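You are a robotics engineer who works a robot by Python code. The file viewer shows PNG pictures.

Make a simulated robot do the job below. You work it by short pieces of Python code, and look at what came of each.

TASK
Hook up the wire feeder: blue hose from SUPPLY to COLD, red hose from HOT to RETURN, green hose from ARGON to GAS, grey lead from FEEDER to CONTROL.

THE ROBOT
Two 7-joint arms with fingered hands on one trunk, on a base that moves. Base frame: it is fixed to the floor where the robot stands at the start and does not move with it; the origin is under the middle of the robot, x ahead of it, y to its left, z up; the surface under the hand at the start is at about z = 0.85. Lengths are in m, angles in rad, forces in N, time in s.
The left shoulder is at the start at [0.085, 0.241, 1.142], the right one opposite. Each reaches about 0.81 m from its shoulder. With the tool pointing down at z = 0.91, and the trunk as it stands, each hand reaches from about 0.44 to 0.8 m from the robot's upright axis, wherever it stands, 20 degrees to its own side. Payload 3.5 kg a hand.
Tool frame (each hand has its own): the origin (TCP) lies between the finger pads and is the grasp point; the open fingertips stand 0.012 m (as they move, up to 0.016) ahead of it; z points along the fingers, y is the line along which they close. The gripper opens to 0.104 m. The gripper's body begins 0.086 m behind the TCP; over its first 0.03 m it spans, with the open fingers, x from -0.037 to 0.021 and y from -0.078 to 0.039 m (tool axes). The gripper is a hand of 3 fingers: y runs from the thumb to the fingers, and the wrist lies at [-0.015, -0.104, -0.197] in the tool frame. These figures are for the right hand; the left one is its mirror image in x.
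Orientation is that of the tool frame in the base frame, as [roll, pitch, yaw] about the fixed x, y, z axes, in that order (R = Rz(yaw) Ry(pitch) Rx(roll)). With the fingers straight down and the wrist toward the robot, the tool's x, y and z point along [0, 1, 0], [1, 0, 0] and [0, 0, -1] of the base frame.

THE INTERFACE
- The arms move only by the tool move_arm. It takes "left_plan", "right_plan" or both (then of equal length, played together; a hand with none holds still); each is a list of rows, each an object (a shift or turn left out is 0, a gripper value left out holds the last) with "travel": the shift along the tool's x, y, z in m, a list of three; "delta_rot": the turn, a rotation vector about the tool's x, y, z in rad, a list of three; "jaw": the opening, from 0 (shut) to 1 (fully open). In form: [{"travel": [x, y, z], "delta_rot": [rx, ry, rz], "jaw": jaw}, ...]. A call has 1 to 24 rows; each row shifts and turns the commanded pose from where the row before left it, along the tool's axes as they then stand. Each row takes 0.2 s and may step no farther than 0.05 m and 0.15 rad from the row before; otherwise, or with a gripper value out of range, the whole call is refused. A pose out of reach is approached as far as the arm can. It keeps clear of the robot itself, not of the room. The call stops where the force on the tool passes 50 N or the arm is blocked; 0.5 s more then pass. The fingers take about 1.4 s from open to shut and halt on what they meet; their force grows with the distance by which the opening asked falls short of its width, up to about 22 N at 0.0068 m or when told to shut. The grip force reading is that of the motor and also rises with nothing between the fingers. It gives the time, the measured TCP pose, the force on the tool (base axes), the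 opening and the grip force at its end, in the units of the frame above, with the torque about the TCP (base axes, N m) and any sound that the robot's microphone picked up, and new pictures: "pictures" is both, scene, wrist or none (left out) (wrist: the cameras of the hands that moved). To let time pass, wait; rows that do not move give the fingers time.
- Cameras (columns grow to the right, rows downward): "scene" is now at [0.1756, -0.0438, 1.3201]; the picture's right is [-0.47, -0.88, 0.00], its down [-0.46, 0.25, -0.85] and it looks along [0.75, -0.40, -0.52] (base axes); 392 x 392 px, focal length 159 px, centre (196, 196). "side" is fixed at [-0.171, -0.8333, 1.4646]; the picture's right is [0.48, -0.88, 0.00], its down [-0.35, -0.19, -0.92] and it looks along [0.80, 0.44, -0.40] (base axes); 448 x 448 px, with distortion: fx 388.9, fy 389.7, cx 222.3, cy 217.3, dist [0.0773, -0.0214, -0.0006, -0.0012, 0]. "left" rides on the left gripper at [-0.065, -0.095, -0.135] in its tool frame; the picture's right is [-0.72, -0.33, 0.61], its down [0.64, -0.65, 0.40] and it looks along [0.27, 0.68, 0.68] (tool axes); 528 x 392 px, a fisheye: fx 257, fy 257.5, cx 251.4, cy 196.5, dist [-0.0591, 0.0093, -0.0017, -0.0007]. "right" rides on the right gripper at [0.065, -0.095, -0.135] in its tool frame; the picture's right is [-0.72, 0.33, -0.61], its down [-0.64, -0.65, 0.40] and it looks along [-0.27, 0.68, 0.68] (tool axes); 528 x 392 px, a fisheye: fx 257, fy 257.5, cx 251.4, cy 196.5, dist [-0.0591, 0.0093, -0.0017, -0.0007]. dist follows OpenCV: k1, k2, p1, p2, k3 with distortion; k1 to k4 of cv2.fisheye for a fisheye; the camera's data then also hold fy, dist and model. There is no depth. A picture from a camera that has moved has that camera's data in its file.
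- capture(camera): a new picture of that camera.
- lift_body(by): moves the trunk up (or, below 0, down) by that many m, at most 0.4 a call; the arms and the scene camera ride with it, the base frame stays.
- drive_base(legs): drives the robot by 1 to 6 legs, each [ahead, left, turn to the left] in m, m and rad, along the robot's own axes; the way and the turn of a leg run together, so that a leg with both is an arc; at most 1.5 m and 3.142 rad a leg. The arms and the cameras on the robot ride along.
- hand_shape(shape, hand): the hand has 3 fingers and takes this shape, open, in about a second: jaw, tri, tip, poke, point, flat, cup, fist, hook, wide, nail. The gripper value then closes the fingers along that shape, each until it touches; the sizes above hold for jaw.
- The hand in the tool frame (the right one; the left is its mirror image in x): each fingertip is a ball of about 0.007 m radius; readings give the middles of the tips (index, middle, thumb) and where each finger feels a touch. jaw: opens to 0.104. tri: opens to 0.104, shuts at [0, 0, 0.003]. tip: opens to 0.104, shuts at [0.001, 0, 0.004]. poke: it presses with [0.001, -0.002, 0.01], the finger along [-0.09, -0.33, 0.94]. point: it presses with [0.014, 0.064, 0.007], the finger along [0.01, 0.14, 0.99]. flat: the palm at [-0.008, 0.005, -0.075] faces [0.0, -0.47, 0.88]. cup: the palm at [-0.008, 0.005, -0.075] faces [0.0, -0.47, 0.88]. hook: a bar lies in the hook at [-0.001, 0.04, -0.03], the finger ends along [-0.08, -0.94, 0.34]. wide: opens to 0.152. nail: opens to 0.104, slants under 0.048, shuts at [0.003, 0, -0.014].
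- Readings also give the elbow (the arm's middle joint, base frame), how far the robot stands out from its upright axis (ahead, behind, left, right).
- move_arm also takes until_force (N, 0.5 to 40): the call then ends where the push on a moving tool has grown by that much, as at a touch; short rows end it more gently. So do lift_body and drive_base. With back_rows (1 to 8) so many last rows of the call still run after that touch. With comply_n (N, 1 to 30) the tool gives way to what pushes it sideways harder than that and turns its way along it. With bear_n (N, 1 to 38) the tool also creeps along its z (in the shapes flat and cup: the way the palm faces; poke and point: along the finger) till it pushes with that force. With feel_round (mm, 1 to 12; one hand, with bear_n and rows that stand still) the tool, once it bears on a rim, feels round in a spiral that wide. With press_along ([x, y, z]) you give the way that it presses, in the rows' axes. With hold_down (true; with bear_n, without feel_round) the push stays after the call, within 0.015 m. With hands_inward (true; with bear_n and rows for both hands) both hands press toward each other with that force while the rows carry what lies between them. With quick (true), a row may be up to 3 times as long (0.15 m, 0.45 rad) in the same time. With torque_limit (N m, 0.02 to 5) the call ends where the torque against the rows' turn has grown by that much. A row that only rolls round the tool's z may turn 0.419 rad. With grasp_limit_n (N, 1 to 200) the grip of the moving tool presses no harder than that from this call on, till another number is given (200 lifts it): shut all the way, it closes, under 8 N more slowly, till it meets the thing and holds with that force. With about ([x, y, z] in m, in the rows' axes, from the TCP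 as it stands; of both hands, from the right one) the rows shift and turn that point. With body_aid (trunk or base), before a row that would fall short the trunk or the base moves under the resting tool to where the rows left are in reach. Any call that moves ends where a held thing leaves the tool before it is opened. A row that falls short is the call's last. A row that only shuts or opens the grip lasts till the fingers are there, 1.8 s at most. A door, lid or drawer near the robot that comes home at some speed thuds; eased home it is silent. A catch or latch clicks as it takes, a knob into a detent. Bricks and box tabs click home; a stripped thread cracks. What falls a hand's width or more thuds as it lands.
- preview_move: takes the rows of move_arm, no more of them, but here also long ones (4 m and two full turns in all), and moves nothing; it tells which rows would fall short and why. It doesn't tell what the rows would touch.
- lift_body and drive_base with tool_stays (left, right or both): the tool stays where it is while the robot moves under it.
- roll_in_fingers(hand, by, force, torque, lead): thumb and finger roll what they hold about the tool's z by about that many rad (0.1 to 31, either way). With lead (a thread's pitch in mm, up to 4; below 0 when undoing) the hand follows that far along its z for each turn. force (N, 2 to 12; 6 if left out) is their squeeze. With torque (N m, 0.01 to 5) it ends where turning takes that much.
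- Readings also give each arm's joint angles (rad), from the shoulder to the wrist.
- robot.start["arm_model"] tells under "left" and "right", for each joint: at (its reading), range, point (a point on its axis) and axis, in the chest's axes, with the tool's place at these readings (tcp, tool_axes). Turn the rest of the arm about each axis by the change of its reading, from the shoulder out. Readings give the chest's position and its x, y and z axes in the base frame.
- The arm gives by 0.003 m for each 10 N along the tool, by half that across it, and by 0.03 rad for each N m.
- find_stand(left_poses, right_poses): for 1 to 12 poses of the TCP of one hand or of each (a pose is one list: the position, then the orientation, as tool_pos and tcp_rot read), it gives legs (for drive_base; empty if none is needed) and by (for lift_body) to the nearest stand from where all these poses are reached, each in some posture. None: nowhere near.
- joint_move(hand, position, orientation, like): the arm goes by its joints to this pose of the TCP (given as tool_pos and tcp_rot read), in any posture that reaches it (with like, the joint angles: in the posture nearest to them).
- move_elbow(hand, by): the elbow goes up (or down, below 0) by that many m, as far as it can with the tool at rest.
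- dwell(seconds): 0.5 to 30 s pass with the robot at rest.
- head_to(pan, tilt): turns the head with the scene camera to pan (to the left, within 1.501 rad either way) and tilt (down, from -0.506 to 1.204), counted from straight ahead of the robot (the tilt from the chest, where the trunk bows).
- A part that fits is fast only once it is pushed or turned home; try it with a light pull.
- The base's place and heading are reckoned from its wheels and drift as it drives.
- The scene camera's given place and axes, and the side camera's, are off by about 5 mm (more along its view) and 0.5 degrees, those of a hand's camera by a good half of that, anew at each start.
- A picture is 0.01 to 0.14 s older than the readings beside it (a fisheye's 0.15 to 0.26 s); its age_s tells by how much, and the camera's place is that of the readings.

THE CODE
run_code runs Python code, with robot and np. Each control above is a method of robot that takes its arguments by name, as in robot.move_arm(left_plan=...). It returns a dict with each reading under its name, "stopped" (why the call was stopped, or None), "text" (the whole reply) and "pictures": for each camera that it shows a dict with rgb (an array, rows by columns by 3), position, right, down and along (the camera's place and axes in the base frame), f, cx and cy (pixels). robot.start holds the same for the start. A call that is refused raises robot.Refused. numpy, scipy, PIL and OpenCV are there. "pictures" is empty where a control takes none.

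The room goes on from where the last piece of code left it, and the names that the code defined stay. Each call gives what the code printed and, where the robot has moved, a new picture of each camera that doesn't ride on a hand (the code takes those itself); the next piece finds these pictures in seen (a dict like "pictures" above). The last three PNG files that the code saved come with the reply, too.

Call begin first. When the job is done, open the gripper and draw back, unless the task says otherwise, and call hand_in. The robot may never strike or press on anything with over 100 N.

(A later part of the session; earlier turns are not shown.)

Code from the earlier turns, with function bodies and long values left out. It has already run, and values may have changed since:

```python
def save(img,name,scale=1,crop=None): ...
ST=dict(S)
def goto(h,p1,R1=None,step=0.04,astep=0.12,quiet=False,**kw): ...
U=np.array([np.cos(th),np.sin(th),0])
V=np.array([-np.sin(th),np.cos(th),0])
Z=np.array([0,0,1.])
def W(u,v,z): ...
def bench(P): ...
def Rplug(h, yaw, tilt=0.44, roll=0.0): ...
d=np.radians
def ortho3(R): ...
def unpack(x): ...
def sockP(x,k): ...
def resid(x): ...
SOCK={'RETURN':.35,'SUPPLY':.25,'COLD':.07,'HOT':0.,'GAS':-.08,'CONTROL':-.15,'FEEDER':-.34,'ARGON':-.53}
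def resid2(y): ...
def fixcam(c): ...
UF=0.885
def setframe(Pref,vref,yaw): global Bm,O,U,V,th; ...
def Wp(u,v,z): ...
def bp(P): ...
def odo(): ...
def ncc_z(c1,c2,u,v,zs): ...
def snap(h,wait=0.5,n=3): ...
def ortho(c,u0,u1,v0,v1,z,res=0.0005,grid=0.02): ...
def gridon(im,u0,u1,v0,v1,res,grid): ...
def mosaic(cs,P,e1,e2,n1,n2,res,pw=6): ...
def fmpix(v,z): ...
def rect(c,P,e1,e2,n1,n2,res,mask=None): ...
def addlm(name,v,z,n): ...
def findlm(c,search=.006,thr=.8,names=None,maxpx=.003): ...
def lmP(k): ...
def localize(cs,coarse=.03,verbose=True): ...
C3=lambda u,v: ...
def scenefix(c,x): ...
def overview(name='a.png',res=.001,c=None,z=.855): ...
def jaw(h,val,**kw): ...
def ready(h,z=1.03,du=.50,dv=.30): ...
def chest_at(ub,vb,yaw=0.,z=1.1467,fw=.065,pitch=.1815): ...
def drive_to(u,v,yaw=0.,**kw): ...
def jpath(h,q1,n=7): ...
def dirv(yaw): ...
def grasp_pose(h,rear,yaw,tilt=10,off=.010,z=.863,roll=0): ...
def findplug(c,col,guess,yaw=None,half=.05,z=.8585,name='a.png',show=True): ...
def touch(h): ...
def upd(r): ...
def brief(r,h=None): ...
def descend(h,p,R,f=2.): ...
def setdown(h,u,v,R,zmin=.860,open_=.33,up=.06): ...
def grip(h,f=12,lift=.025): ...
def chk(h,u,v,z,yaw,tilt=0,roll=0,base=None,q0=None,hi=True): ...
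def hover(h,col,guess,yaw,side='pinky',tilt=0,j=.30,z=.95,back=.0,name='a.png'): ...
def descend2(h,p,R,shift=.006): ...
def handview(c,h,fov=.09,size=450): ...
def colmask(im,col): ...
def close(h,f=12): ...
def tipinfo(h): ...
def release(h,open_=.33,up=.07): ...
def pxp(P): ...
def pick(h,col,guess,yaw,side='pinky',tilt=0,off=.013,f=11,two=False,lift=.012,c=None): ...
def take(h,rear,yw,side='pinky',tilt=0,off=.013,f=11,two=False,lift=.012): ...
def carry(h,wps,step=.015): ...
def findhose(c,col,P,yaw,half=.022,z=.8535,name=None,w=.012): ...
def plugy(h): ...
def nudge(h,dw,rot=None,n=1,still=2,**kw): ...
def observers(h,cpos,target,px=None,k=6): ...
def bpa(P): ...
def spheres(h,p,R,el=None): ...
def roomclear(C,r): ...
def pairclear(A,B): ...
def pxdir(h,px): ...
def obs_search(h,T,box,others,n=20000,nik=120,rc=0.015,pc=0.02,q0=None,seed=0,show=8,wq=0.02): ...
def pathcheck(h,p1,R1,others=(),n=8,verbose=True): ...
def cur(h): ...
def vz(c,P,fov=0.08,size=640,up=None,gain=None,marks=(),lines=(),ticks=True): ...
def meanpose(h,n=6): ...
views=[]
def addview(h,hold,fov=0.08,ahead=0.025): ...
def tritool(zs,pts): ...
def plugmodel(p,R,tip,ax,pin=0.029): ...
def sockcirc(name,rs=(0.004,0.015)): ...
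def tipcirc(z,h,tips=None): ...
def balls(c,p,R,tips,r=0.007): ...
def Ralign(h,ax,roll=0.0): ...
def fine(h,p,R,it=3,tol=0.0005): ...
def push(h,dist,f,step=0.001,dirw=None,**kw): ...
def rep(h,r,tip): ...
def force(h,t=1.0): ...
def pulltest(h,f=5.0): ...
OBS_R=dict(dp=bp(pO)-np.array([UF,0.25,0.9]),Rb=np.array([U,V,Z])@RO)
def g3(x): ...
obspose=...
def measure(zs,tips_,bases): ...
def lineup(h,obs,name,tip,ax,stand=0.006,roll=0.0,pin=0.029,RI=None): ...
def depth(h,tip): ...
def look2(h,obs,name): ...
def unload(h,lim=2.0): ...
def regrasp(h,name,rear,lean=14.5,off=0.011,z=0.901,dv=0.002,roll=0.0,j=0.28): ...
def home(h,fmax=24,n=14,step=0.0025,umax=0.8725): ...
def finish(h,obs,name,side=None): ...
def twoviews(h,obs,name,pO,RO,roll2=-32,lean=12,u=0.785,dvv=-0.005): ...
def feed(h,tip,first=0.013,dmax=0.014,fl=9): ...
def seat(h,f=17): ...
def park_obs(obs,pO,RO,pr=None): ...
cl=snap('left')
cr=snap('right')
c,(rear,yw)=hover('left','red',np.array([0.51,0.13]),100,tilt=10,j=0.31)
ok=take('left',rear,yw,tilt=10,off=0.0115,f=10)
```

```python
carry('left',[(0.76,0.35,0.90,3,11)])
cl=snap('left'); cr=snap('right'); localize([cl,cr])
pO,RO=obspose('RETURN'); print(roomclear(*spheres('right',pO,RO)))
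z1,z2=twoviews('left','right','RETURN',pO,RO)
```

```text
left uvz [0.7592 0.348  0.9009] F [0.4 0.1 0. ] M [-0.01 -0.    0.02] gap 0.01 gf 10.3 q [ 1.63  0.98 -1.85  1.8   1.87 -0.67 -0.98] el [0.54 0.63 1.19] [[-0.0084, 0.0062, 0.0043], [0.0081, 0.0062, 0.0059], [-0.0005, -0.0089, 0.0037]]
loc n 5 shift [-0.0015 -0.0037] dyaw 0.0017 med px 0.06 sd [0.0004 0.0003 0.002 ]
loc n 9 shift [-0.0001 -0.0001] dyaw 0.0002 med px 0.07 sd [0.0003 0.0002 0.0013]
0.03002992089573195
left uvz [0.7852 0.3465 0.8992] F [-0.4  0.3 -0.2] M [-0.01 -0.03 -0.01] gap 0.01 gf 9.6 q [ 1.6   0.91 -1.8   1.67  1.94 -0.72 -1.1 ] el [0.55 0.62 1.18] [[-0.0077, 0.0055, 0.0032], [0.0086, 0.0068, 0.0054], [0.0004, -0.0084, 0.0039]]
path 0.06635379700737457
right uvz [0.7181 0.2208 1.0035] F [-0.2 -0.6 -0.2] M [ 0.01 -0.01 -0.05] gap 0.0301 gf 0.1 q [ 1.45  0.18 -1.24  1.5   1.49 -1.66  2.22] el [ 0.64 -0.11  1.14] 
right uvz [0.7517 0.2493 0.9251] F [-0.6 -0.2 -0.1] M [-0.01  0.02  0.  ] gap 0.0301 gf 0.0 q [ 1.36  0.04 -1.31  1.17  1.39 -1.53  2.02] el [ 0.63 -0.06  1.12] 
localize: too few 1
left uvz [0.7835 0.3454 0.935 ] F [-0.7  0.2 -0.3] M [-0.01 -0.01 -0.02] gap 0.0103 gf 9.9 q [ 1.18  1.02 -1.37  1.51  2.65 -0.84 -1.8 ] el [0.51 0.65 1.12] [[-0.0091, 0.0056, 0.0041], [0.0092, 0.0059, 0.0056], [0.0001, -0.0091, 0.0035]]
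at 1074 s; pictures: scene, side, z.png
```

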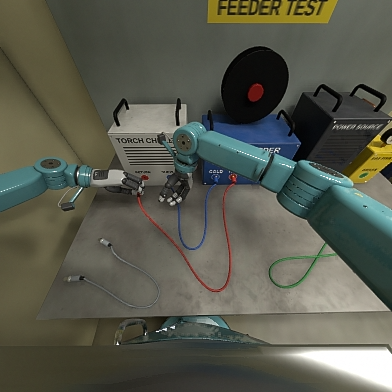

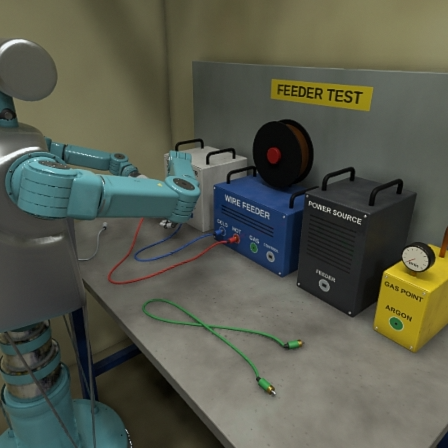

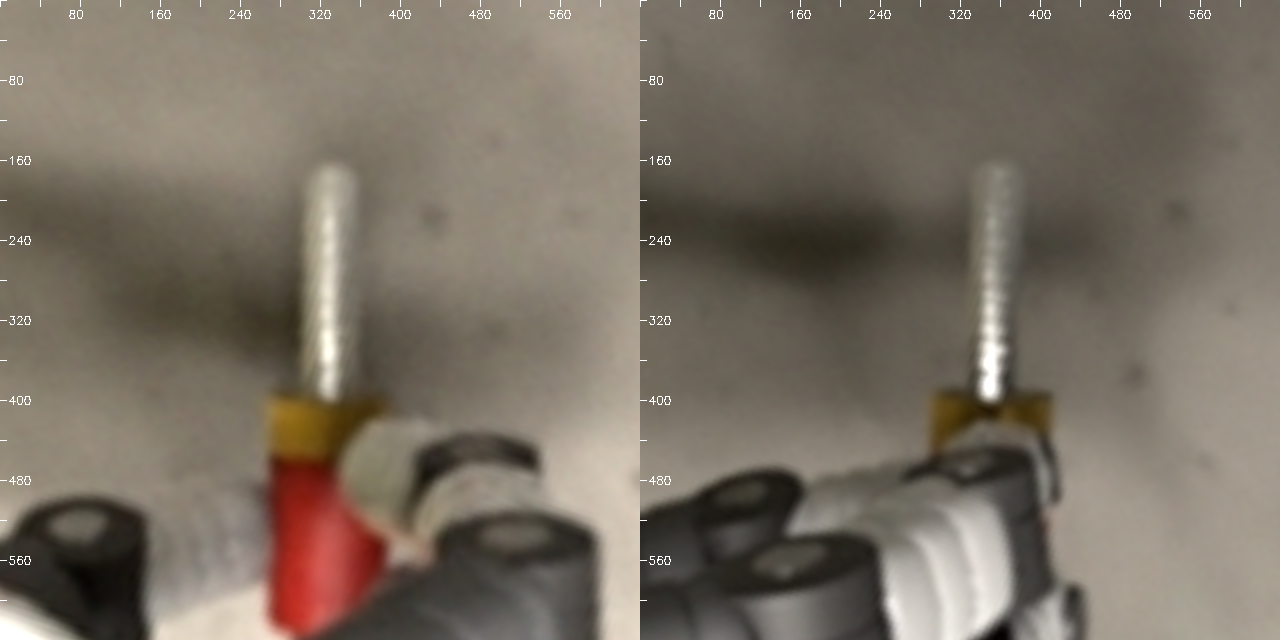

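```python
tip,ax=measure([z1,z2],[(332,161),(357,161)],[(328,397),(351,395)])
S_,RI,a=lineup('left','right','RETURN',tip,ax)
z=views[-1]
b=vz(z['own'],S_,fov=0.05,size=480,up=Z,lines=sockcirc('RETURN')); save(b['im'],'y.png')
```

```text
tip [ 0.0433 -0.0013  0.0179] [np.float64(0.08), np.float64(0.08)] base [ 0.0141 -0.0015  0.0109] [np.float64(0.13), np.float64(0.13)] len 0.0300 yaw/pitch [ 0.4 13.4]
left uvz [0.8324 0.3476 0.9085] F [ 0.4 -0.4  0.4] M [-0.01 -0.01  0.  ] gap 0.0114 gf 10.3 q [ 1.5   0.82 -1.62  1.46  1.95 -0.83 -1.2 ] el [0.57 0.6  1.16] [[-0.0087, 0.006, 0.0044], [0.0084, 0.0061, 0.0055], [0.0005, -0.0084, 0.0037]]
tip now [0.8796 0.3494 0.9007] [ 1.     0.003 -0.   ]
at 1078 s; pictures: scene, side, z.png, y.png
```

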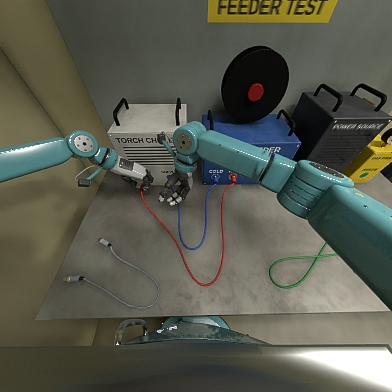

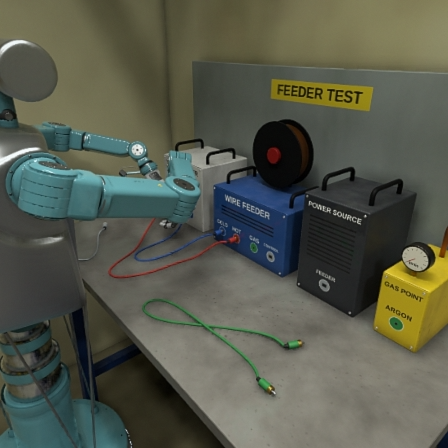

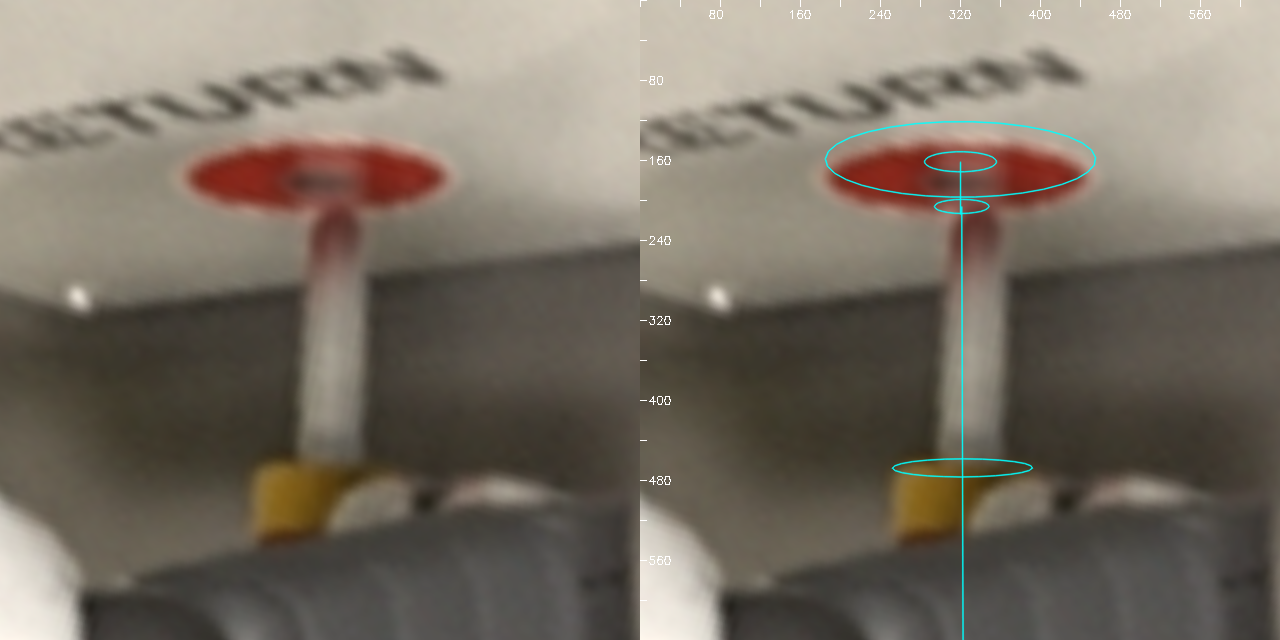

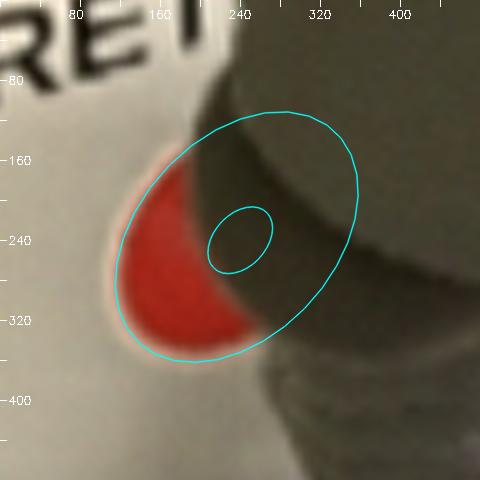

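```python
nudge('left',W(-0.001,0.0024,0.0))
def relook(h,obs,name,tip,ax,pin=0.029):
    S_=Wp(UF,SOCK[name],0.9); z=addview(obs,h); p,R=z['tp']; print('tip now',bp(p+R@tip).round(4),bench(R@ax).round(3))
    a=vz(z['c'],S_-U*0.018,fov=0.07,lines=plugmodel(p,R,tip,ax,pin)+sockcirc(name))
    save(np.hstack([a['raw'],a['im']]),'z.png'); return a
a=relook('left','right','RETURN',tip,ax)
```

```text
tip now [0.8799 0.3517 0.9001] [ 1.     0.003 -0.001]
at 1080 s; pictures: scene, side, z.png
```

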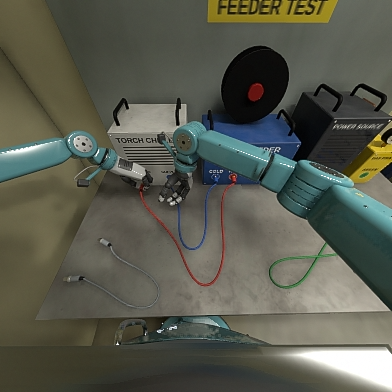

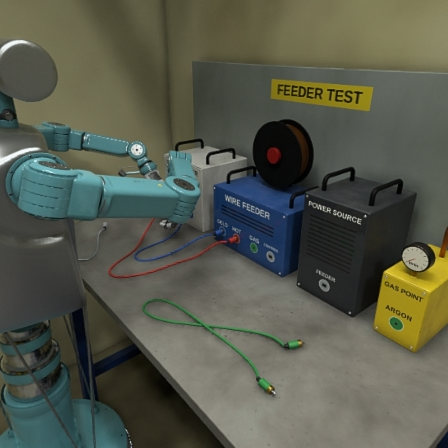

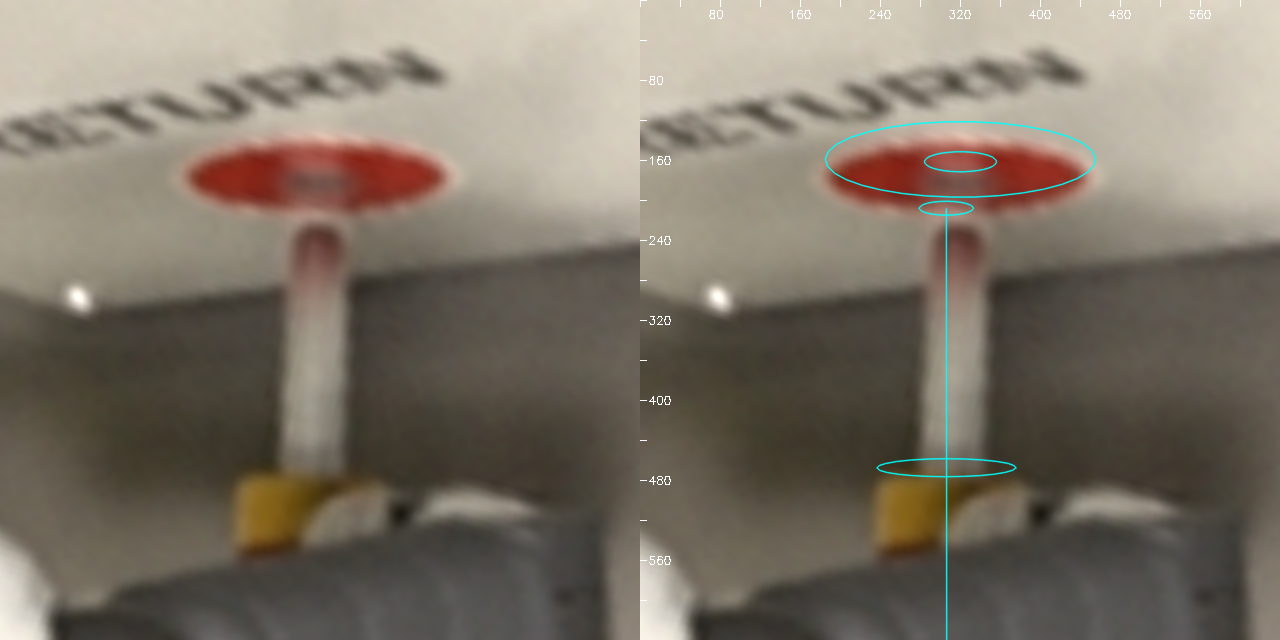

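```python
print(feed('left',tip,first=0.011,dmax=0.0135))
look2('left','right','RETURN');
```

```text
tip [0.889  0.3534 0.9016] F [ 0.1 -0.4  0.5] M [ 0.02 -0.02 -0.04] gap 0.0097 gf 10.3 [[-0.0087, 0.005, 0.0047], [0.0076, 0.0052, 0.0065], [0.0007, -0.0091, 0.0043]] | stop: None | heard: None
 tip [0.8905 0.3518 0.9004] F [-1.2 -2.   0.3] M [ 0.02  0.02 -0.02] gap 0.0088 gf 10.2 [[-0.0092, 0.0061, 0.0045], [0.0083, 0.006, 0.0071], [-0.0009, -0.0088, 0.005]] | stop: None | heard: None
 tip [0.8923 0.3526 0.9013] F [-2.7 -1.7  1.4] M [ 0.01 -0.01 -0.04] gap 0.0087 gf 10.1 [[-0.009, 0.0061, 0.0053], [0.0098, 0.0057, 0.007], [-0.0008, -0.0089, 0.0048]] | stop: None | heard: None
 tip [0.8952 0.3528 0.9005] F [-4.6 -1.3  0.5] M [ 0.   -0.03 -0.04] gap 0.0097 gf 10.6 [[-0.0093, 0.0065, 0.0049], [0.0093, 0.0056, 0.0058], [-0.0009, -0.0096, 0.0055]] | stop: None | heard: None
 tip [0.8953 0.3521 0.9001] F [-4.3 -1.   0.2] M [-0.02 -0.01  0.02] gap 0.01 gf 9.7 [[-0.0087, 0.0056, 0.0047], [0.0089, 0.0055, 0.0056], [-0.0004, -0.0085, 0.0051]] | stop: None | heard: None
 tip [0.8985 0.3519 0.9029] F [-4.3 -1.3  1.3] M [ 0.   -0.01  0.02] gap 0.0097 gf 9.5 [[-0.0085, 0.0056, 0.0051], [0.0081, 0.0047, 0.0058], [-0.001, -0.0092, 0.0047]] | stop: None | heard: None
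0.013514974937545943
at 1089 s; pictures: scene, side, z.png
```

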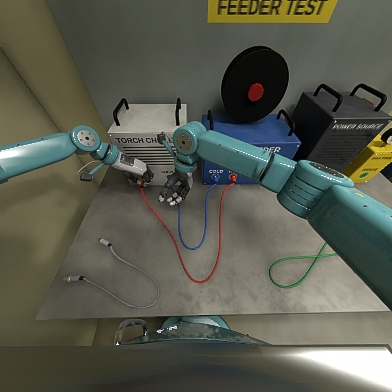

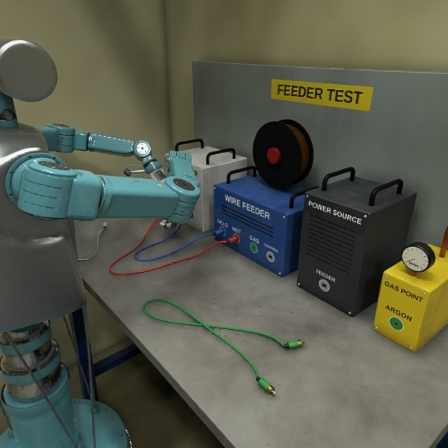

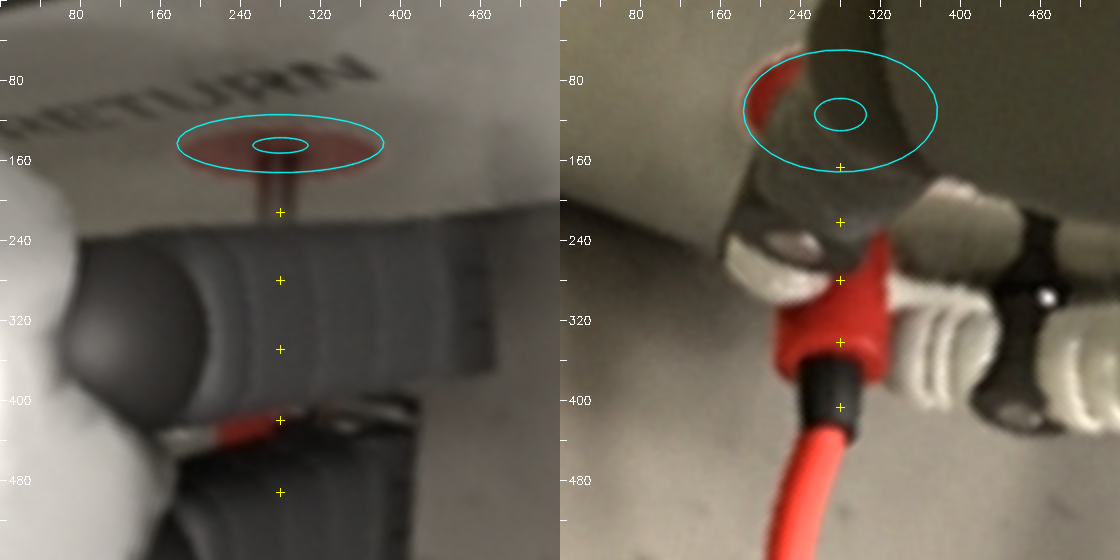

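```python
regrasp('left','RETURN',0.046,j=0.3,dv=0.0003)
s=home('left',umax=0.870); print('snap',s)
if s:
    seat('left'); finish('left','right','RETURN')
else: look2('left','right','RETURN')
```

```text
regrasp at [0.8497 0.3494 0.9013] want [0.8497 0.3497 0.901 ]
left uvz [0.8497 0.3496 0.9012] F [-0.  -0.4  0.1] M [-0.    0.01 -0.03] gap 0.0089 gf 21.7 q [ 1.48  0.77 -1.59  1.38  1.95 -0.84 -1.25] el [0.58 0.59 1.16] [[-0.0082, 0.0051, 0.0016], [0.0077, 0.0058, 0.003], [0.0005, -0.0097, 0.0023]]
 tip [0.8512 0.3495 0.9008] F [-3.4 -0.6  0.7] M [-0.02 -0.03 -0.04] gap 0.0087 gf 21.7 [[-0.0082, 0.0064, 0.0017], [0.0079, 0.0061, 0.0032], [-0.0003, -0.0092, 0.002]] | stop: None | heard: None
 tip [0.8524 0.3485 0.9021] F [-4.  -1.4 -0.1] M [-0.01  0.04 -0.06] gap 0.0087 gf 21.6 [[-0.0076, 0.0053, 0.0021], [0.0079, 0.0065, 0.0043], [-0.0001, -0.0088, 0.002]] | stop: None | heard: None
 tip [0.8552 0.3484 0.9018] F [-6.9  0.3 -0.2] M [ 0.    0.   -0.05] gap 0.0087 gf 22.1 [[-0.0083, 0.0063, 0.0017], [0.0077, 0.0058, 0.0042], [-0.001, -0.009, 0.0025]] | stop: None | heard: None
 tip [0.8555 0.3467 0.9021] F [-11.6   1.4   0.5] M [-0.02  0.01 -0.04] gap 0.0086 gf 21.9 [[-0.0085, 0.006, 0.0017], [0.0094, 0.0061, 0.0031], [-0.0011, -0.0096, 0.0019]] | stop: None | heard: None
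 tip [0.8557 0.3497 0.9009] F [-13.2   1.5  -0.2] M [-0.01 -0.   -0.04] gap 0.009 gf 22.4 [[-0.0089, 0.0052, 0.0015], [0.0097, 0.0064, 0.0038], [-0.0014, -0.0094, 0.0018]] | stop: None | heard: None
 tip [0.8616 0.3492 0.8996] F [-10.9  -0.3   0.1] M [ 0.04  0.01 -0.03] gap 0.0085 gf 21.8 [[-0.009, 0.006, 0.0009], [0.0104, 0.0062, 0.0044], [-0.0001, -0.0103, 0.0023]] | stop: None | heard: None
 tip [0.8667 0.3497 0.9006] F [-10.8   0.1   0.9] M [-0.   -0.02 -0.01] gap 0.0085 gf 21.9 [[-0.0088, 0.0053, 0.0021], [0.0106, 0.0067, 0.0044], [-0.0003, -0.0097, 0.0028]] | stop: None | heard: snap
snap True
 tip [0.8666 0.3501 0.9009] F [-9.1  0.2 -0.7] M [-0.03  0.02  0.  ] gap 0.0085 gf 21.8 [[-0.0093, 0.0062, 0.0019], [0.0101, 0.0058, 0.0043], [0.0006, -0.01, 0.0016]] | stop: None | heard: None
 tip [0.8667 0.35   0.9009] F [-11.   -0.7   0.2] M [0.   0.   0.09] gap 0.0077 gf 22.3 [[-0.0094, 0.005, 0.002], [0.0059, 0.0061, 0.0046], [-0.0005, -0.0097, 0.0013]] | stop: None | heard: None
 tip [0.8665 0.3502 0.9005] F [-15.8  -0.3   0.5] M [ 0.01 -0.01  0.  ] gap 0.0086 gf 21.6 [[-0.0068, 0.006, 0.002], [0.008, 0.0057, 0.0041], [0.0001, -0.0103, 0.0018]] | stop: None | heard: None
 tip [0.8697 0.3496 0.902 ] F [-14.7  -1.4   0.5] M [ 0.01 -0.08 -0.04] gap 0.0083 gf 22.1 [[-0.0096, 0.0056, 0.0026], [0.0056, 0.0057, 0.0038], [-0.0029, -0.0093, 0.0019]] | stop: None | heard: None
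 tip [0.8692 0.3495 0.9017] F [-5.7  0.3  1.6] M [ 0.02 -0.02 -0.05] gap 0.0084 gf 22.4 [[-0.0083, 0.0054, 0.002], [0.006, 0.006, 0.0039], [-0.003, -0.009, 0.0019]] | stop: stopped in row 3 (left hand): the force on the tool changed by as much as was asked; the commanded pose now lies on the row's line, as far along as the tool got | heard: None
  pull [-0.      0.0001 -0.0001] [-5.  -0.9  1.8] None
  pull [-0.0004 -0.0001 -0.0008] [-3.  -2.8  0. ] None
  pull [-0.0009 -0.     -0.001 ] [ 1.6 -1.   1.6] None
  pull [-0.0009 -0.0001 -0.0011] [ 4.1 -0.7  2.3] None
 held at [ 3.6 -1.2  1.2] [-0.0009 -0.0001 -0.0011]
 relaxed [ 1.7 -1.3  2.9]
left uvz [0.7869 0.37   0.9907] F [-0.7 -0.5  0.3] M [ 0.    0.   -0.02] gap 0.0305 gf 0.0 q [ 1.65  1.02 -1.59  1.76  1.92 -0.94 -1.03] el [0.53 0.64 1.2 ]
at 1119 s; pictures: scene, side, z.png
```

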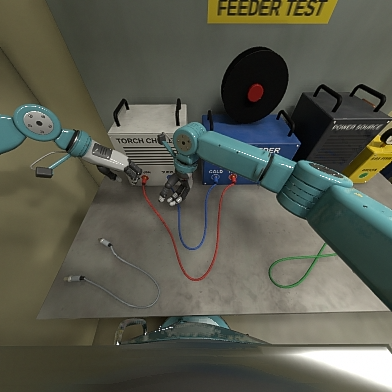

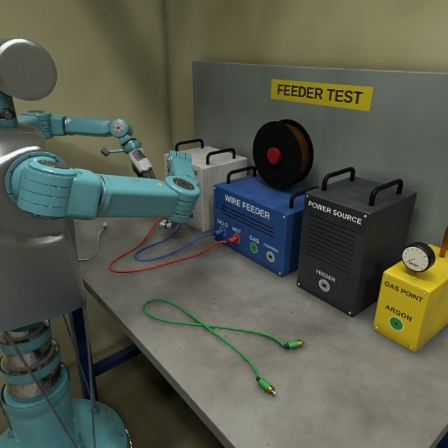

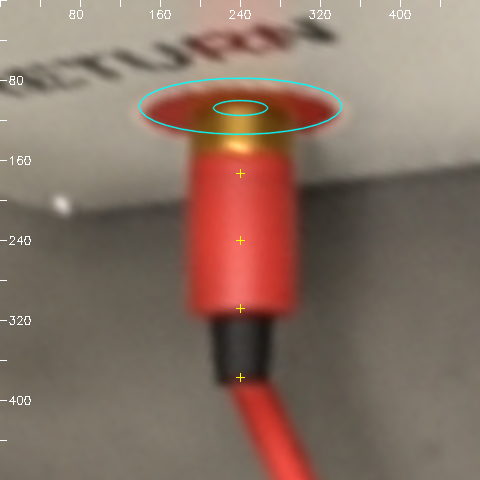

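```python
park_obs('right',pO,RO)
goto('left',Wp(0.70,0.36,1.05),Rplug('left',d(15),d(10),0))
drive_to(0.22,-0.30)
cl=snap('left'); cr=snap('right'); localize([cl,cr]); print(odo(),ST['stands out'])
r=robot.head_to(pan=-0.9,tilt=0.6); upd(r); save(r['pictures']['scene']['rgb'],'h.png',2)
upd(robot.head_to(pan=0,tilt=0.9))
overview('b.png')
OBS_L=dict(dp=OBS_R['dp']*np.array([1,-1,1]),Rb=np.diag([1,-1,1])@OBS_R['Rb']@np.diag([-1,1,1]))
for base in [(0.275,-0.34),(0.275,-0.30)]:
    chk('right',0.865,-0.53,0.9,0,13,0,base=base); chk('right',0.865,-0.53,0.9,0,11,20,base=base)
```

```text
right uvz [ 0.7052 -0.0777  1.0598] F [ 0.5  0.1 -0.8] M [ 0.   -0.01 -0.01] gap 0.0301 gf 0.0 q [ 1.28  1.18 -0.9   2.07  1.79 -1.26 -0.64] el [ 0.47 -0.35  1.17] 
left uvz [0.703  0.3592 1.0519] F [-0.2  0.   0.7] M [0.04 0.01 0.05] gap 0.0305 gf 0.0 q [ 1.9   1.2  -1.64  2.19  1.75 -0.96 -0.38] el [0.49 0.67 1.23] 
left uvz [ 0.6497 -0.12    1.0509] F [-1.2  0.7  0. ] M [-0.   -0.02  0.03] gap 0.0305 gf 0.1 q [ 1.9   1.2  -1.64  2.19  1.76 -0.96 -0.39] el [0.43 0.19 1.23] 
right uvz [ 0.6488 -0.5569  1.0583] F [ 0.4 -0.8  0.1] M [-0.01 -0.01  0.  ] gap 0.0301 gf 0.1 q [ 1.32  1.19 -0.94  2.07  1.8  -1.25 -0.63] el [ 0.41 -0.83  1.17] 
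base [ 0.2201 -0.3126 -0.0157]
loc n 5 shift [ 0.0035 -0.0007] dyaw -0.0085 med px 0.15 sd [0.0005 0.0003 0.0029]
loc n 9 shift [ 0.0002 -0.0001] dyaw -0.0007 med px 0.08 sd [0.0004 0.0003 0.002 ]
[ 0.2178 -0.3182 -0.0065] [0.457, 0.24, 0.577, 0.585]
right (0.865, -0.53, 0.9, 0) base (0.275, -0.34) q [ 0.95  0.37 -0.65  0.88  1.33 -1.25 -1.55] err 0.000 0.000 marg 0.76 el [ 0.56 -0.67  1.12]
right (0.865, -0.53, 0.9, 0) base (0.275, -0.34) q [ 1.07  0.25 -0.33  0.31  1.46 -1.39 -2.  ] err 0.001 0.002 marg 0.28 el [ 0.59 -0.65  1.15]
right (0.865, -0.53, 0.9, 0) base (0.275, -0.3) q [ 0.96  0.41 -0.61  0.82  1.35 -1.29 -1.64] err 0.000 0.000 marg 0.71 el [ 0.56 -0.65  1.13]
right (0.865, -0.53, 0.9, 0) base (0.275, -0.3) q [ 1.11  0.3  -0.3   0.21  1.45 -1.44 -2.09] err 0.006 0.015 marg 0.18 el [ 0.59 -0.62  1.16]
at 1133 s; pictures: scene, side, h.png, b.png
```

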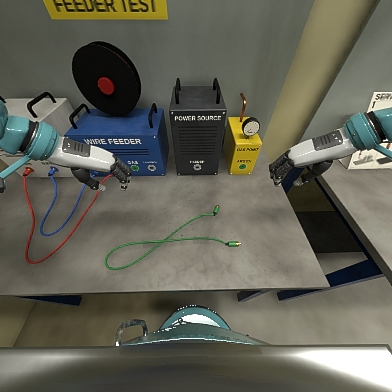

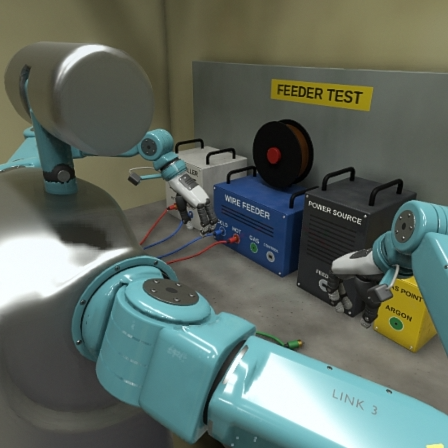

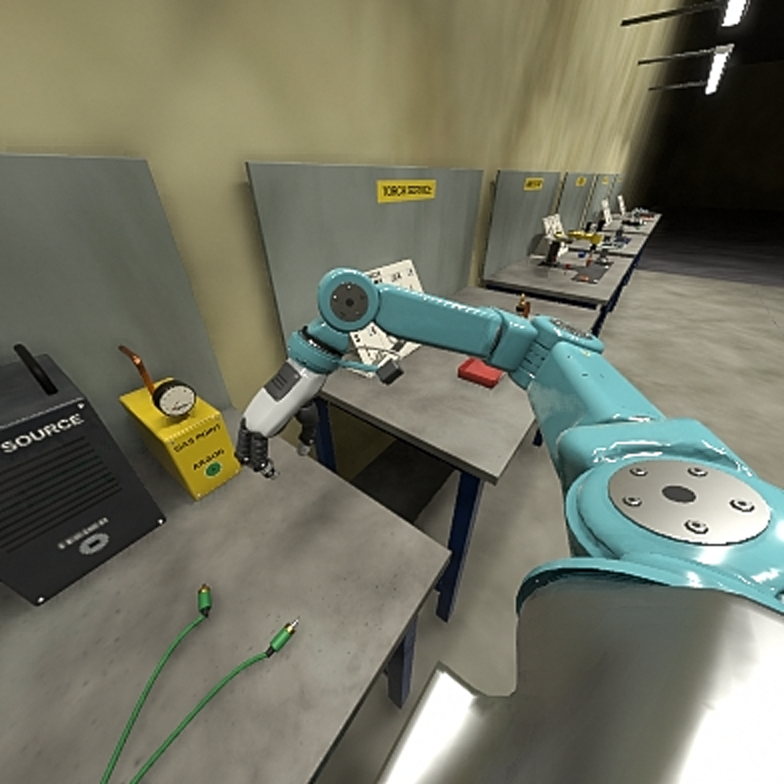

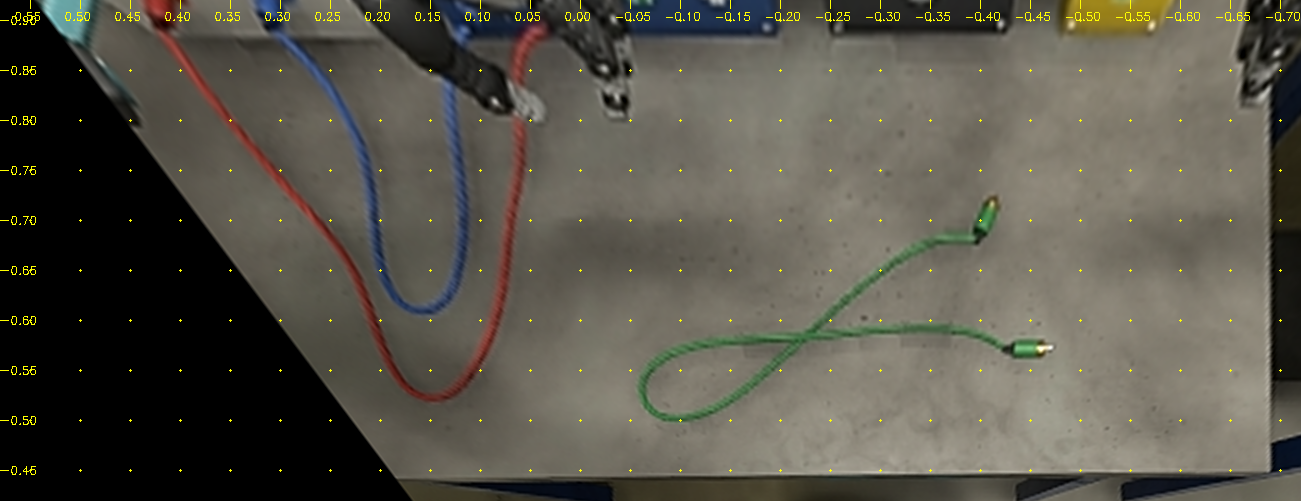

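```python
c,(rear,yw)=hover('right','green',np.array([0.69,-0.40]),-25,tilt=11,j=0.3)
save(c['rgb'],'r.png',2)
P=Wp(rear[0],rear[1],0.858)+dirv(yw)*0.022
a=vz(c,P,fov=0.06,size=480,up=dirv(yw)); b=vz(c,Wp(0.572,-0.455,0.858),fov=0.06,size=480,up=-V); cl=snap('left')
e=vz(cl,Wp(UF,-0.53,0.9),fov=0.05,size=480,up=Z)
save(np.hstack([a['im'],b['im'],e['im']]),'z.png')
```

```text
right uvz [ 0.7104 -0.4072  0.9522] F [ 0.2  0.4 -0.4] M [0.01 0.01 0.  ] gap 0.0301 gf 0.1 q [ 1.22  0.69 -1.18  1.96  1.07 -1.13 -0.01] el [ 0.51 -0.73  1.1 ] 
green rear [ 0.688  -0.3995] yaw -25.1 score 1.28
at 1135 s; pictures: scene, side, a.png, r.png, z.png
```

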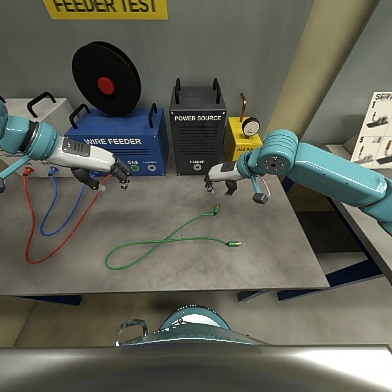

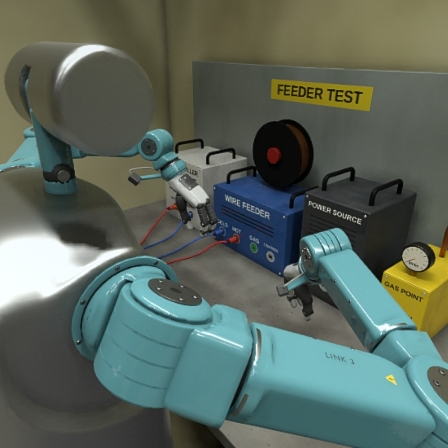

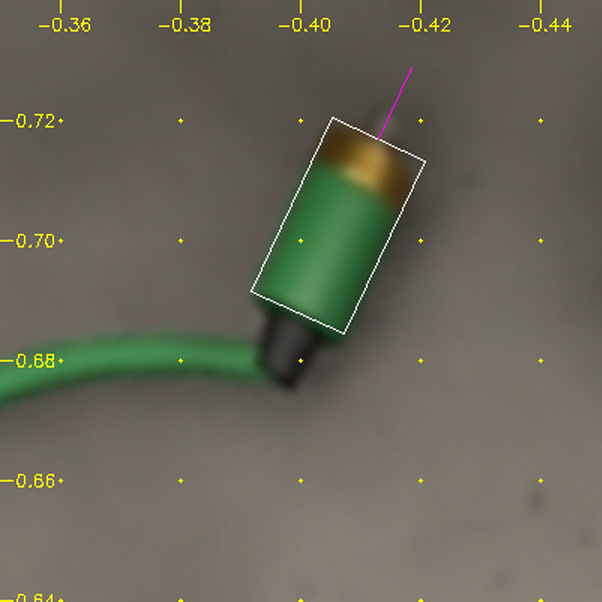

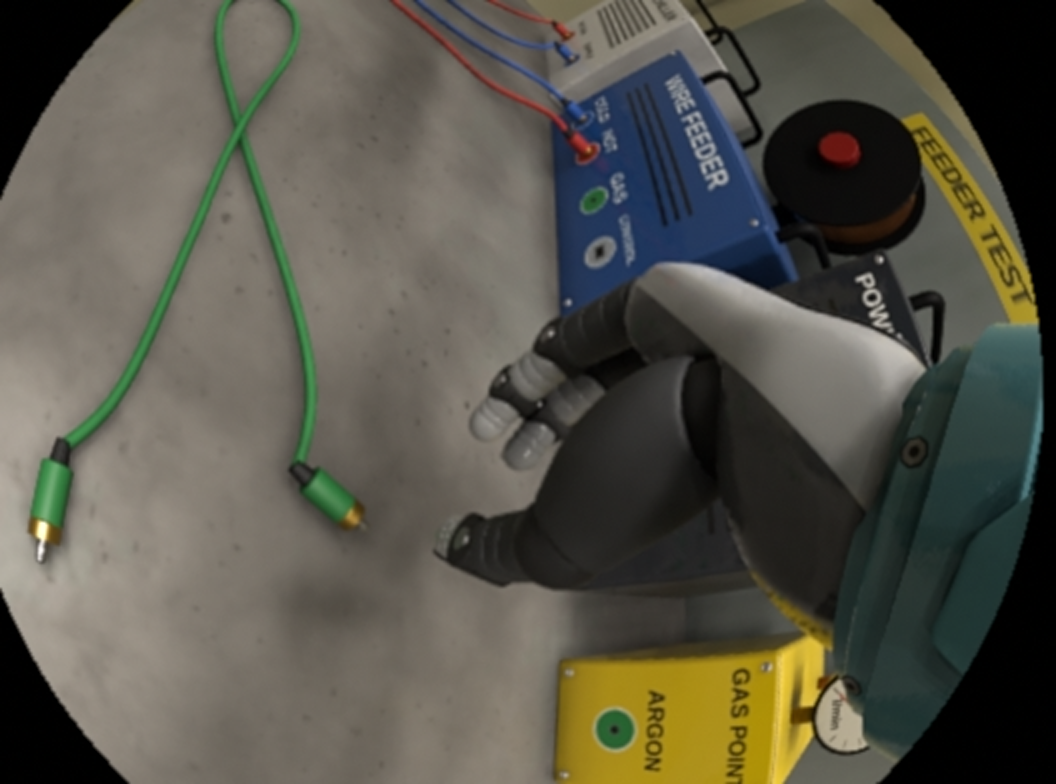

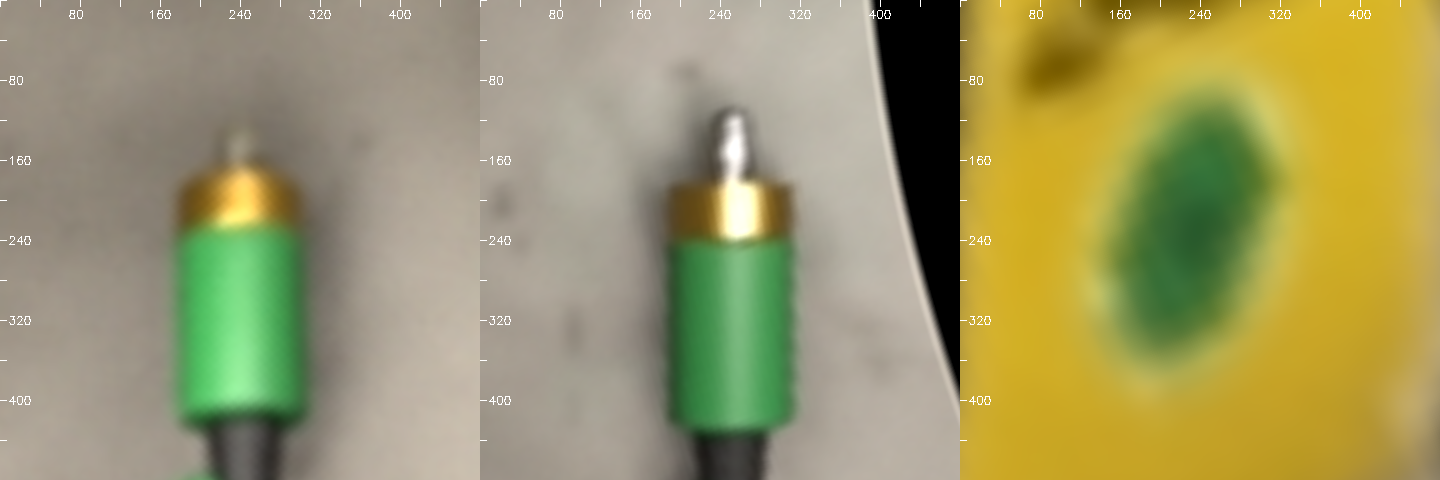

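```python
ok=take('right',rear,yw,tilt=11.5,off=0.011,f=11); print(ok)
if ok and ST['right_grip_force']>5 and ST['right_finger_gap']>0.005:
    carry('right',[(0.72,-0.48,0.895,-10,12),(0.735,-0.52,0.90,0,12)])
    drive_to(0.275,-0.34,tool_stays='right')
    cl=snap('left'); cr=snap('right'); localize([cl,cr]); print(odo())
    pO,RO=obspose('ARGON',OBS_L); print(roomclear(*spheres('left',pO,RO)))
    print(pathcheck('left',pO+W(-0.03,0.03,0.08),RO,[cur('right')]))
    save(cr['rgb'],'r.png',2)
```

```text
right uvz [ 0.6987 -0.4023  0.8646] F [-0.5 -1.1  1.5] M [0.06 0.   0.  ] gap 0.0301 gf 0.1 q [ 1.06  0.68 -1.26  1.91  0.88 -0.96 -0.01] el [ 0.49 -0.73  1.06] [[0.0127, 0.0227, 0.0124], None, None]
STOPPED stopped in row 7 (right hand): the force on the tool changed by as much as was asked; the commanded pose now l
right uvz [ 0.6988 -0.4024  0.8645] F [ 0.  -0.1  0.4] M [-0.01 -0.   -0.02] gap 0.0104 gf 10.8 q [ 1.06  0.68 -1.26  1.91  0.88 -0.97 -0.01] el [ 0.49 -0.73  1.06] [[0.0091, 0.0061, 0.0048], [-0.0081, 0.0061, 0.0054], [0.0008, -0.0088, 0.0036]]
right uvz [ 0.6985 -0.4023  0.8754] F [ 0.2  0.1 -0.1] M [0. 0. 0.] gap 0.0104 gf 10.8 q [ 1.08  0.68 -1.25  1.93  0.88 -1.    0.01] el [ 0.49 -0.73  1.07] [[0.009, 0.0053, 0.0038], [-0.0081, 0.0059, 0.0045], [0.0007, -0.009, 0.0038]]
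  tips [[0.0089, 0.0115, 0.0045], [-0.0084, 0.0109, 0.0038], [0.0002, -0.0142, 0.0028]]
True
right uvz [ 0.7186 -0.4808  0.8953] F [ 0.2 -0.5 -0.2] M [-0.01  0.03  0.  ] gap 0.0099 gf 10.6 q [ 1.14  0.86 -1.21  1.79  1.43 -0.93 -0.67] el [ 0.47 -0.77  1.1 ] [[0.0094, 0.0058, 0.0036], [-0.0086, 0.0051, 0.0045], [0.0014, -0.0091, 0.0038]]
right uvz [ 0.7377 -0.5179  0.9001] F [-0.2  0.8 -0.2] M [0.05 0.03 0.02] gap 0.0099 gf 11.3 q [ 1.16  0.87 -1.16  1.62  1.67 -1.04 -1.09] el [ 0.48 -0.77  1.1 ] [[0.0095, 0.0061, 0.0039], [-0.0083, 0.0048, 0.0046], [0.0015, -0.0095, 0.0043]]
left uvz [ 0.7036 -0.1427  1.0507] F [-0.3 -0.6  0.2] M [ 0.02 -0.   -0.01] gap 0.0305 gf 0.1 q [ 1.9   1.2  -1.64  2.19  1.76 -0.96 -0.39] el [0.48 0.17 1.23] 
right uvz [ 0.738  -0.5194  0.8998] F [ 0.4  0.1 -0.4] M [ 0.01  0.01 -0.02] gap 0.01 gf 11.1 q [ 1.13  0.97 -1.21  1.9   1.57 -0.96 -0.89] el [ 0.51 -0.82  1.11] [[0.0087, 0.0056, 0.0041], [-0.0091, 0.0064, 0.0049], [0.0009, -0.0087, 0.0042]]
base [ 0.2798 -0.3395 -0.0065]
loc n 6 shift [-0.0006  0.0008] dyaw 0.0048 med px 0.23 sd [0.0004 0.0003 0.0025]
loc n 9 shift [-0.0003 -0.    ] dyaw 0.0025 med px 0.17 sd [0.0004 0.0002 0.0018]
[ 0.28   -0.3359 -0.0137]
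0.022889429475521222
0.12 [ 0.708 -0.174  1.045] e 0.000 m 0.34 rc 0.134 pc 0.237 [ 1.92  1.06 -1.68  2.18  1.62 -0.99  0.09] [0.52 0.15 1.24]
0.25 [ 0.709 -0.207  1.039] e 0.000 m 0.38 rc 0.113 pc 0.212 [ 1.93  0.91 -1.7   2.13  1.55 -1.06  0.51] [0.55 0.12 1.25]
0.38 [ 0.711 -0.239  1.033] e 0.000 m 0.46 rc 0.094 pc 0.190 [ 1.94  0.77 -1.72  2.05  1.54 -1.12  0.86] [0.58 0.09 1.26]
0.50 [ 0.713 -0.271  1.028] e 0.000 m 0.56 rc 0.082 pc 0.169 [ 1.93  0.64 -1.73  1.96  1.59 -1.18  1.17] [0.6  0.06 1.26]
0.62 [ 0.715 -0.303  1.022] e 0.000 m 0.67 rc 0.074 pc 0.143 [ 1.92  0.52 -1.74  1.85  1.66 -1.22  1.45] [0.62 0.02 1.26]
0.75 [ 0.717 -0.335  1.016] e 0.000 m 0.76 rc 0.072 pc 0.114 [ 1.9   0.42 -1.75  1.73  1.74 -1.25  1.7 ] [ 0.63 -0.01  1.26]
0.88 [ 0.718 -0.367  1.011] e 0.000 m 0.72 rc 0.075 pc 0.079 [ 1.87  0.32 -1.75  1.62  1.83 -1.26  1.95] [ 0.64 -0.03  1.25]
1.00 [ 0.72  -0.4    1.005] e 0.000 m 0.64 rc 0.067 pc 0.044 [ 1.84  0.24 -1.75  1.52  1.91 -1.26  2.19] [ 0.65 -0.06  1.24]
0.04420680300030976
at 1148 s; pictures: scene, side, r.png
```

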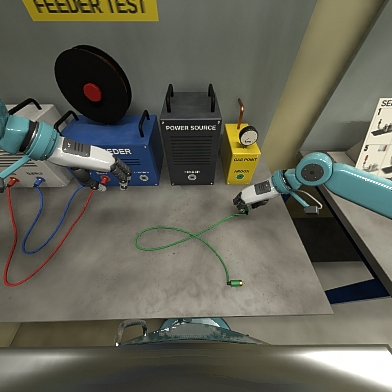

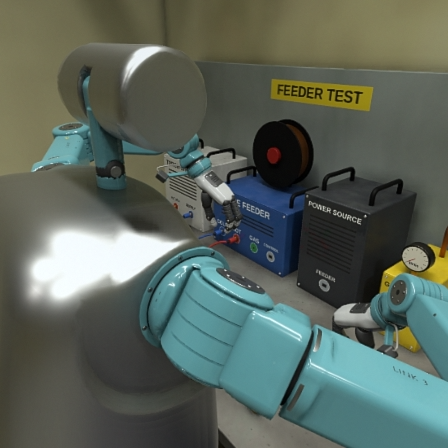

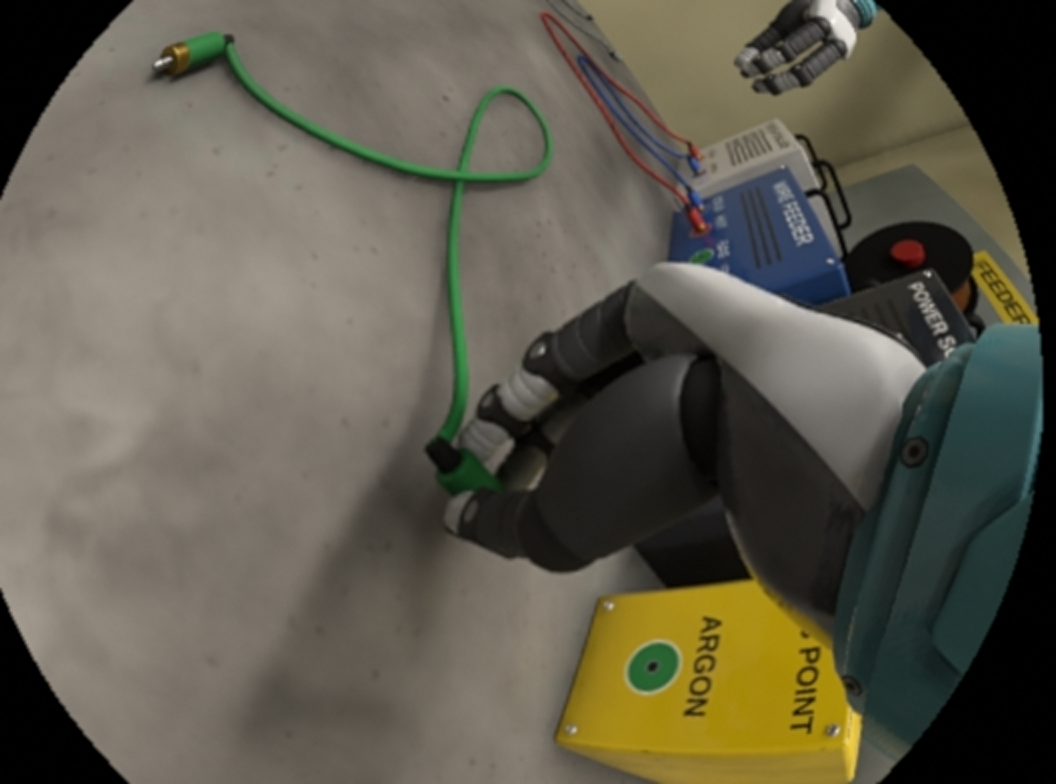

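```python
z1,z2=twoviews('right','left','ARGON',pO,RO,u=0.80); save(z1['c']['rgb'],'l.png',2)
```

```text
right uvz [ 0.8002 -0.5253  0.9005] F [ 1.1  0.5 -1. ] M [-0.05  0.01 -0.03] gap 0.01 gf 10.8 q [ 1.18  0.82 -1.17  1.59  1.65 -1.05 -1.07] el [ 0.54 -0.78  1.1 ] [[0.0086, 0.0061, 0.0036], [-0.0084, 0.0058, 0.0049], [0.0013, -0.0093, 0.0047]]
path 0.0669833509704734
left uvz [ 0.7201 -0.4008  1.0055] F [-0.2 -0.3 -0.2] M [-0.   -0.02  0.  ] gap 0.0305 gf 0.0 q [ 1.86  0.24 -1.75  1.53  1.92 -1.26  2.2 ] el [ 0.65 -0.06  1.25] 
left uvz [ 0.7507 -0.4314  0.923 ] F [-0.1 -0.  -0.7] M [ 0.01 -0.01  0.01] gap 0.0305 gf 0.1 q [ 1.66  0.07 -1.81  1.22  1.83 -1.19  2.06] el [ 0.65 -0.11  1.19] 
loc n 6 shift [-0.     0.001] dyaw -0.0089 med px 0.54 sd [0.0002 0.0002 0.0023]
loc n 8 shift [-0.0005 -0.0002] dyaw 0.0060 med px 0.29 sd [0.0002 0.0002 0.0019]
right uvz [ 0.7996 -0.5253  0.9351] F [ 0.5 -0.4  0.6] M [0.01 0.01 0.  ] gap 0.0105 gf 11.3 q [ 0.89  0.84 -0.84  1.4   2.25 -1.06 -1.58] el [ 0.51 -0.79  1.07] [[0.0093, 0.0068, 0.0045], [-0.0093, 0.0058, 0.0063], [0.0014, -0.0086, 0.0042]]
at 1162 s; pictures: scene, side, z.png, l.png
```

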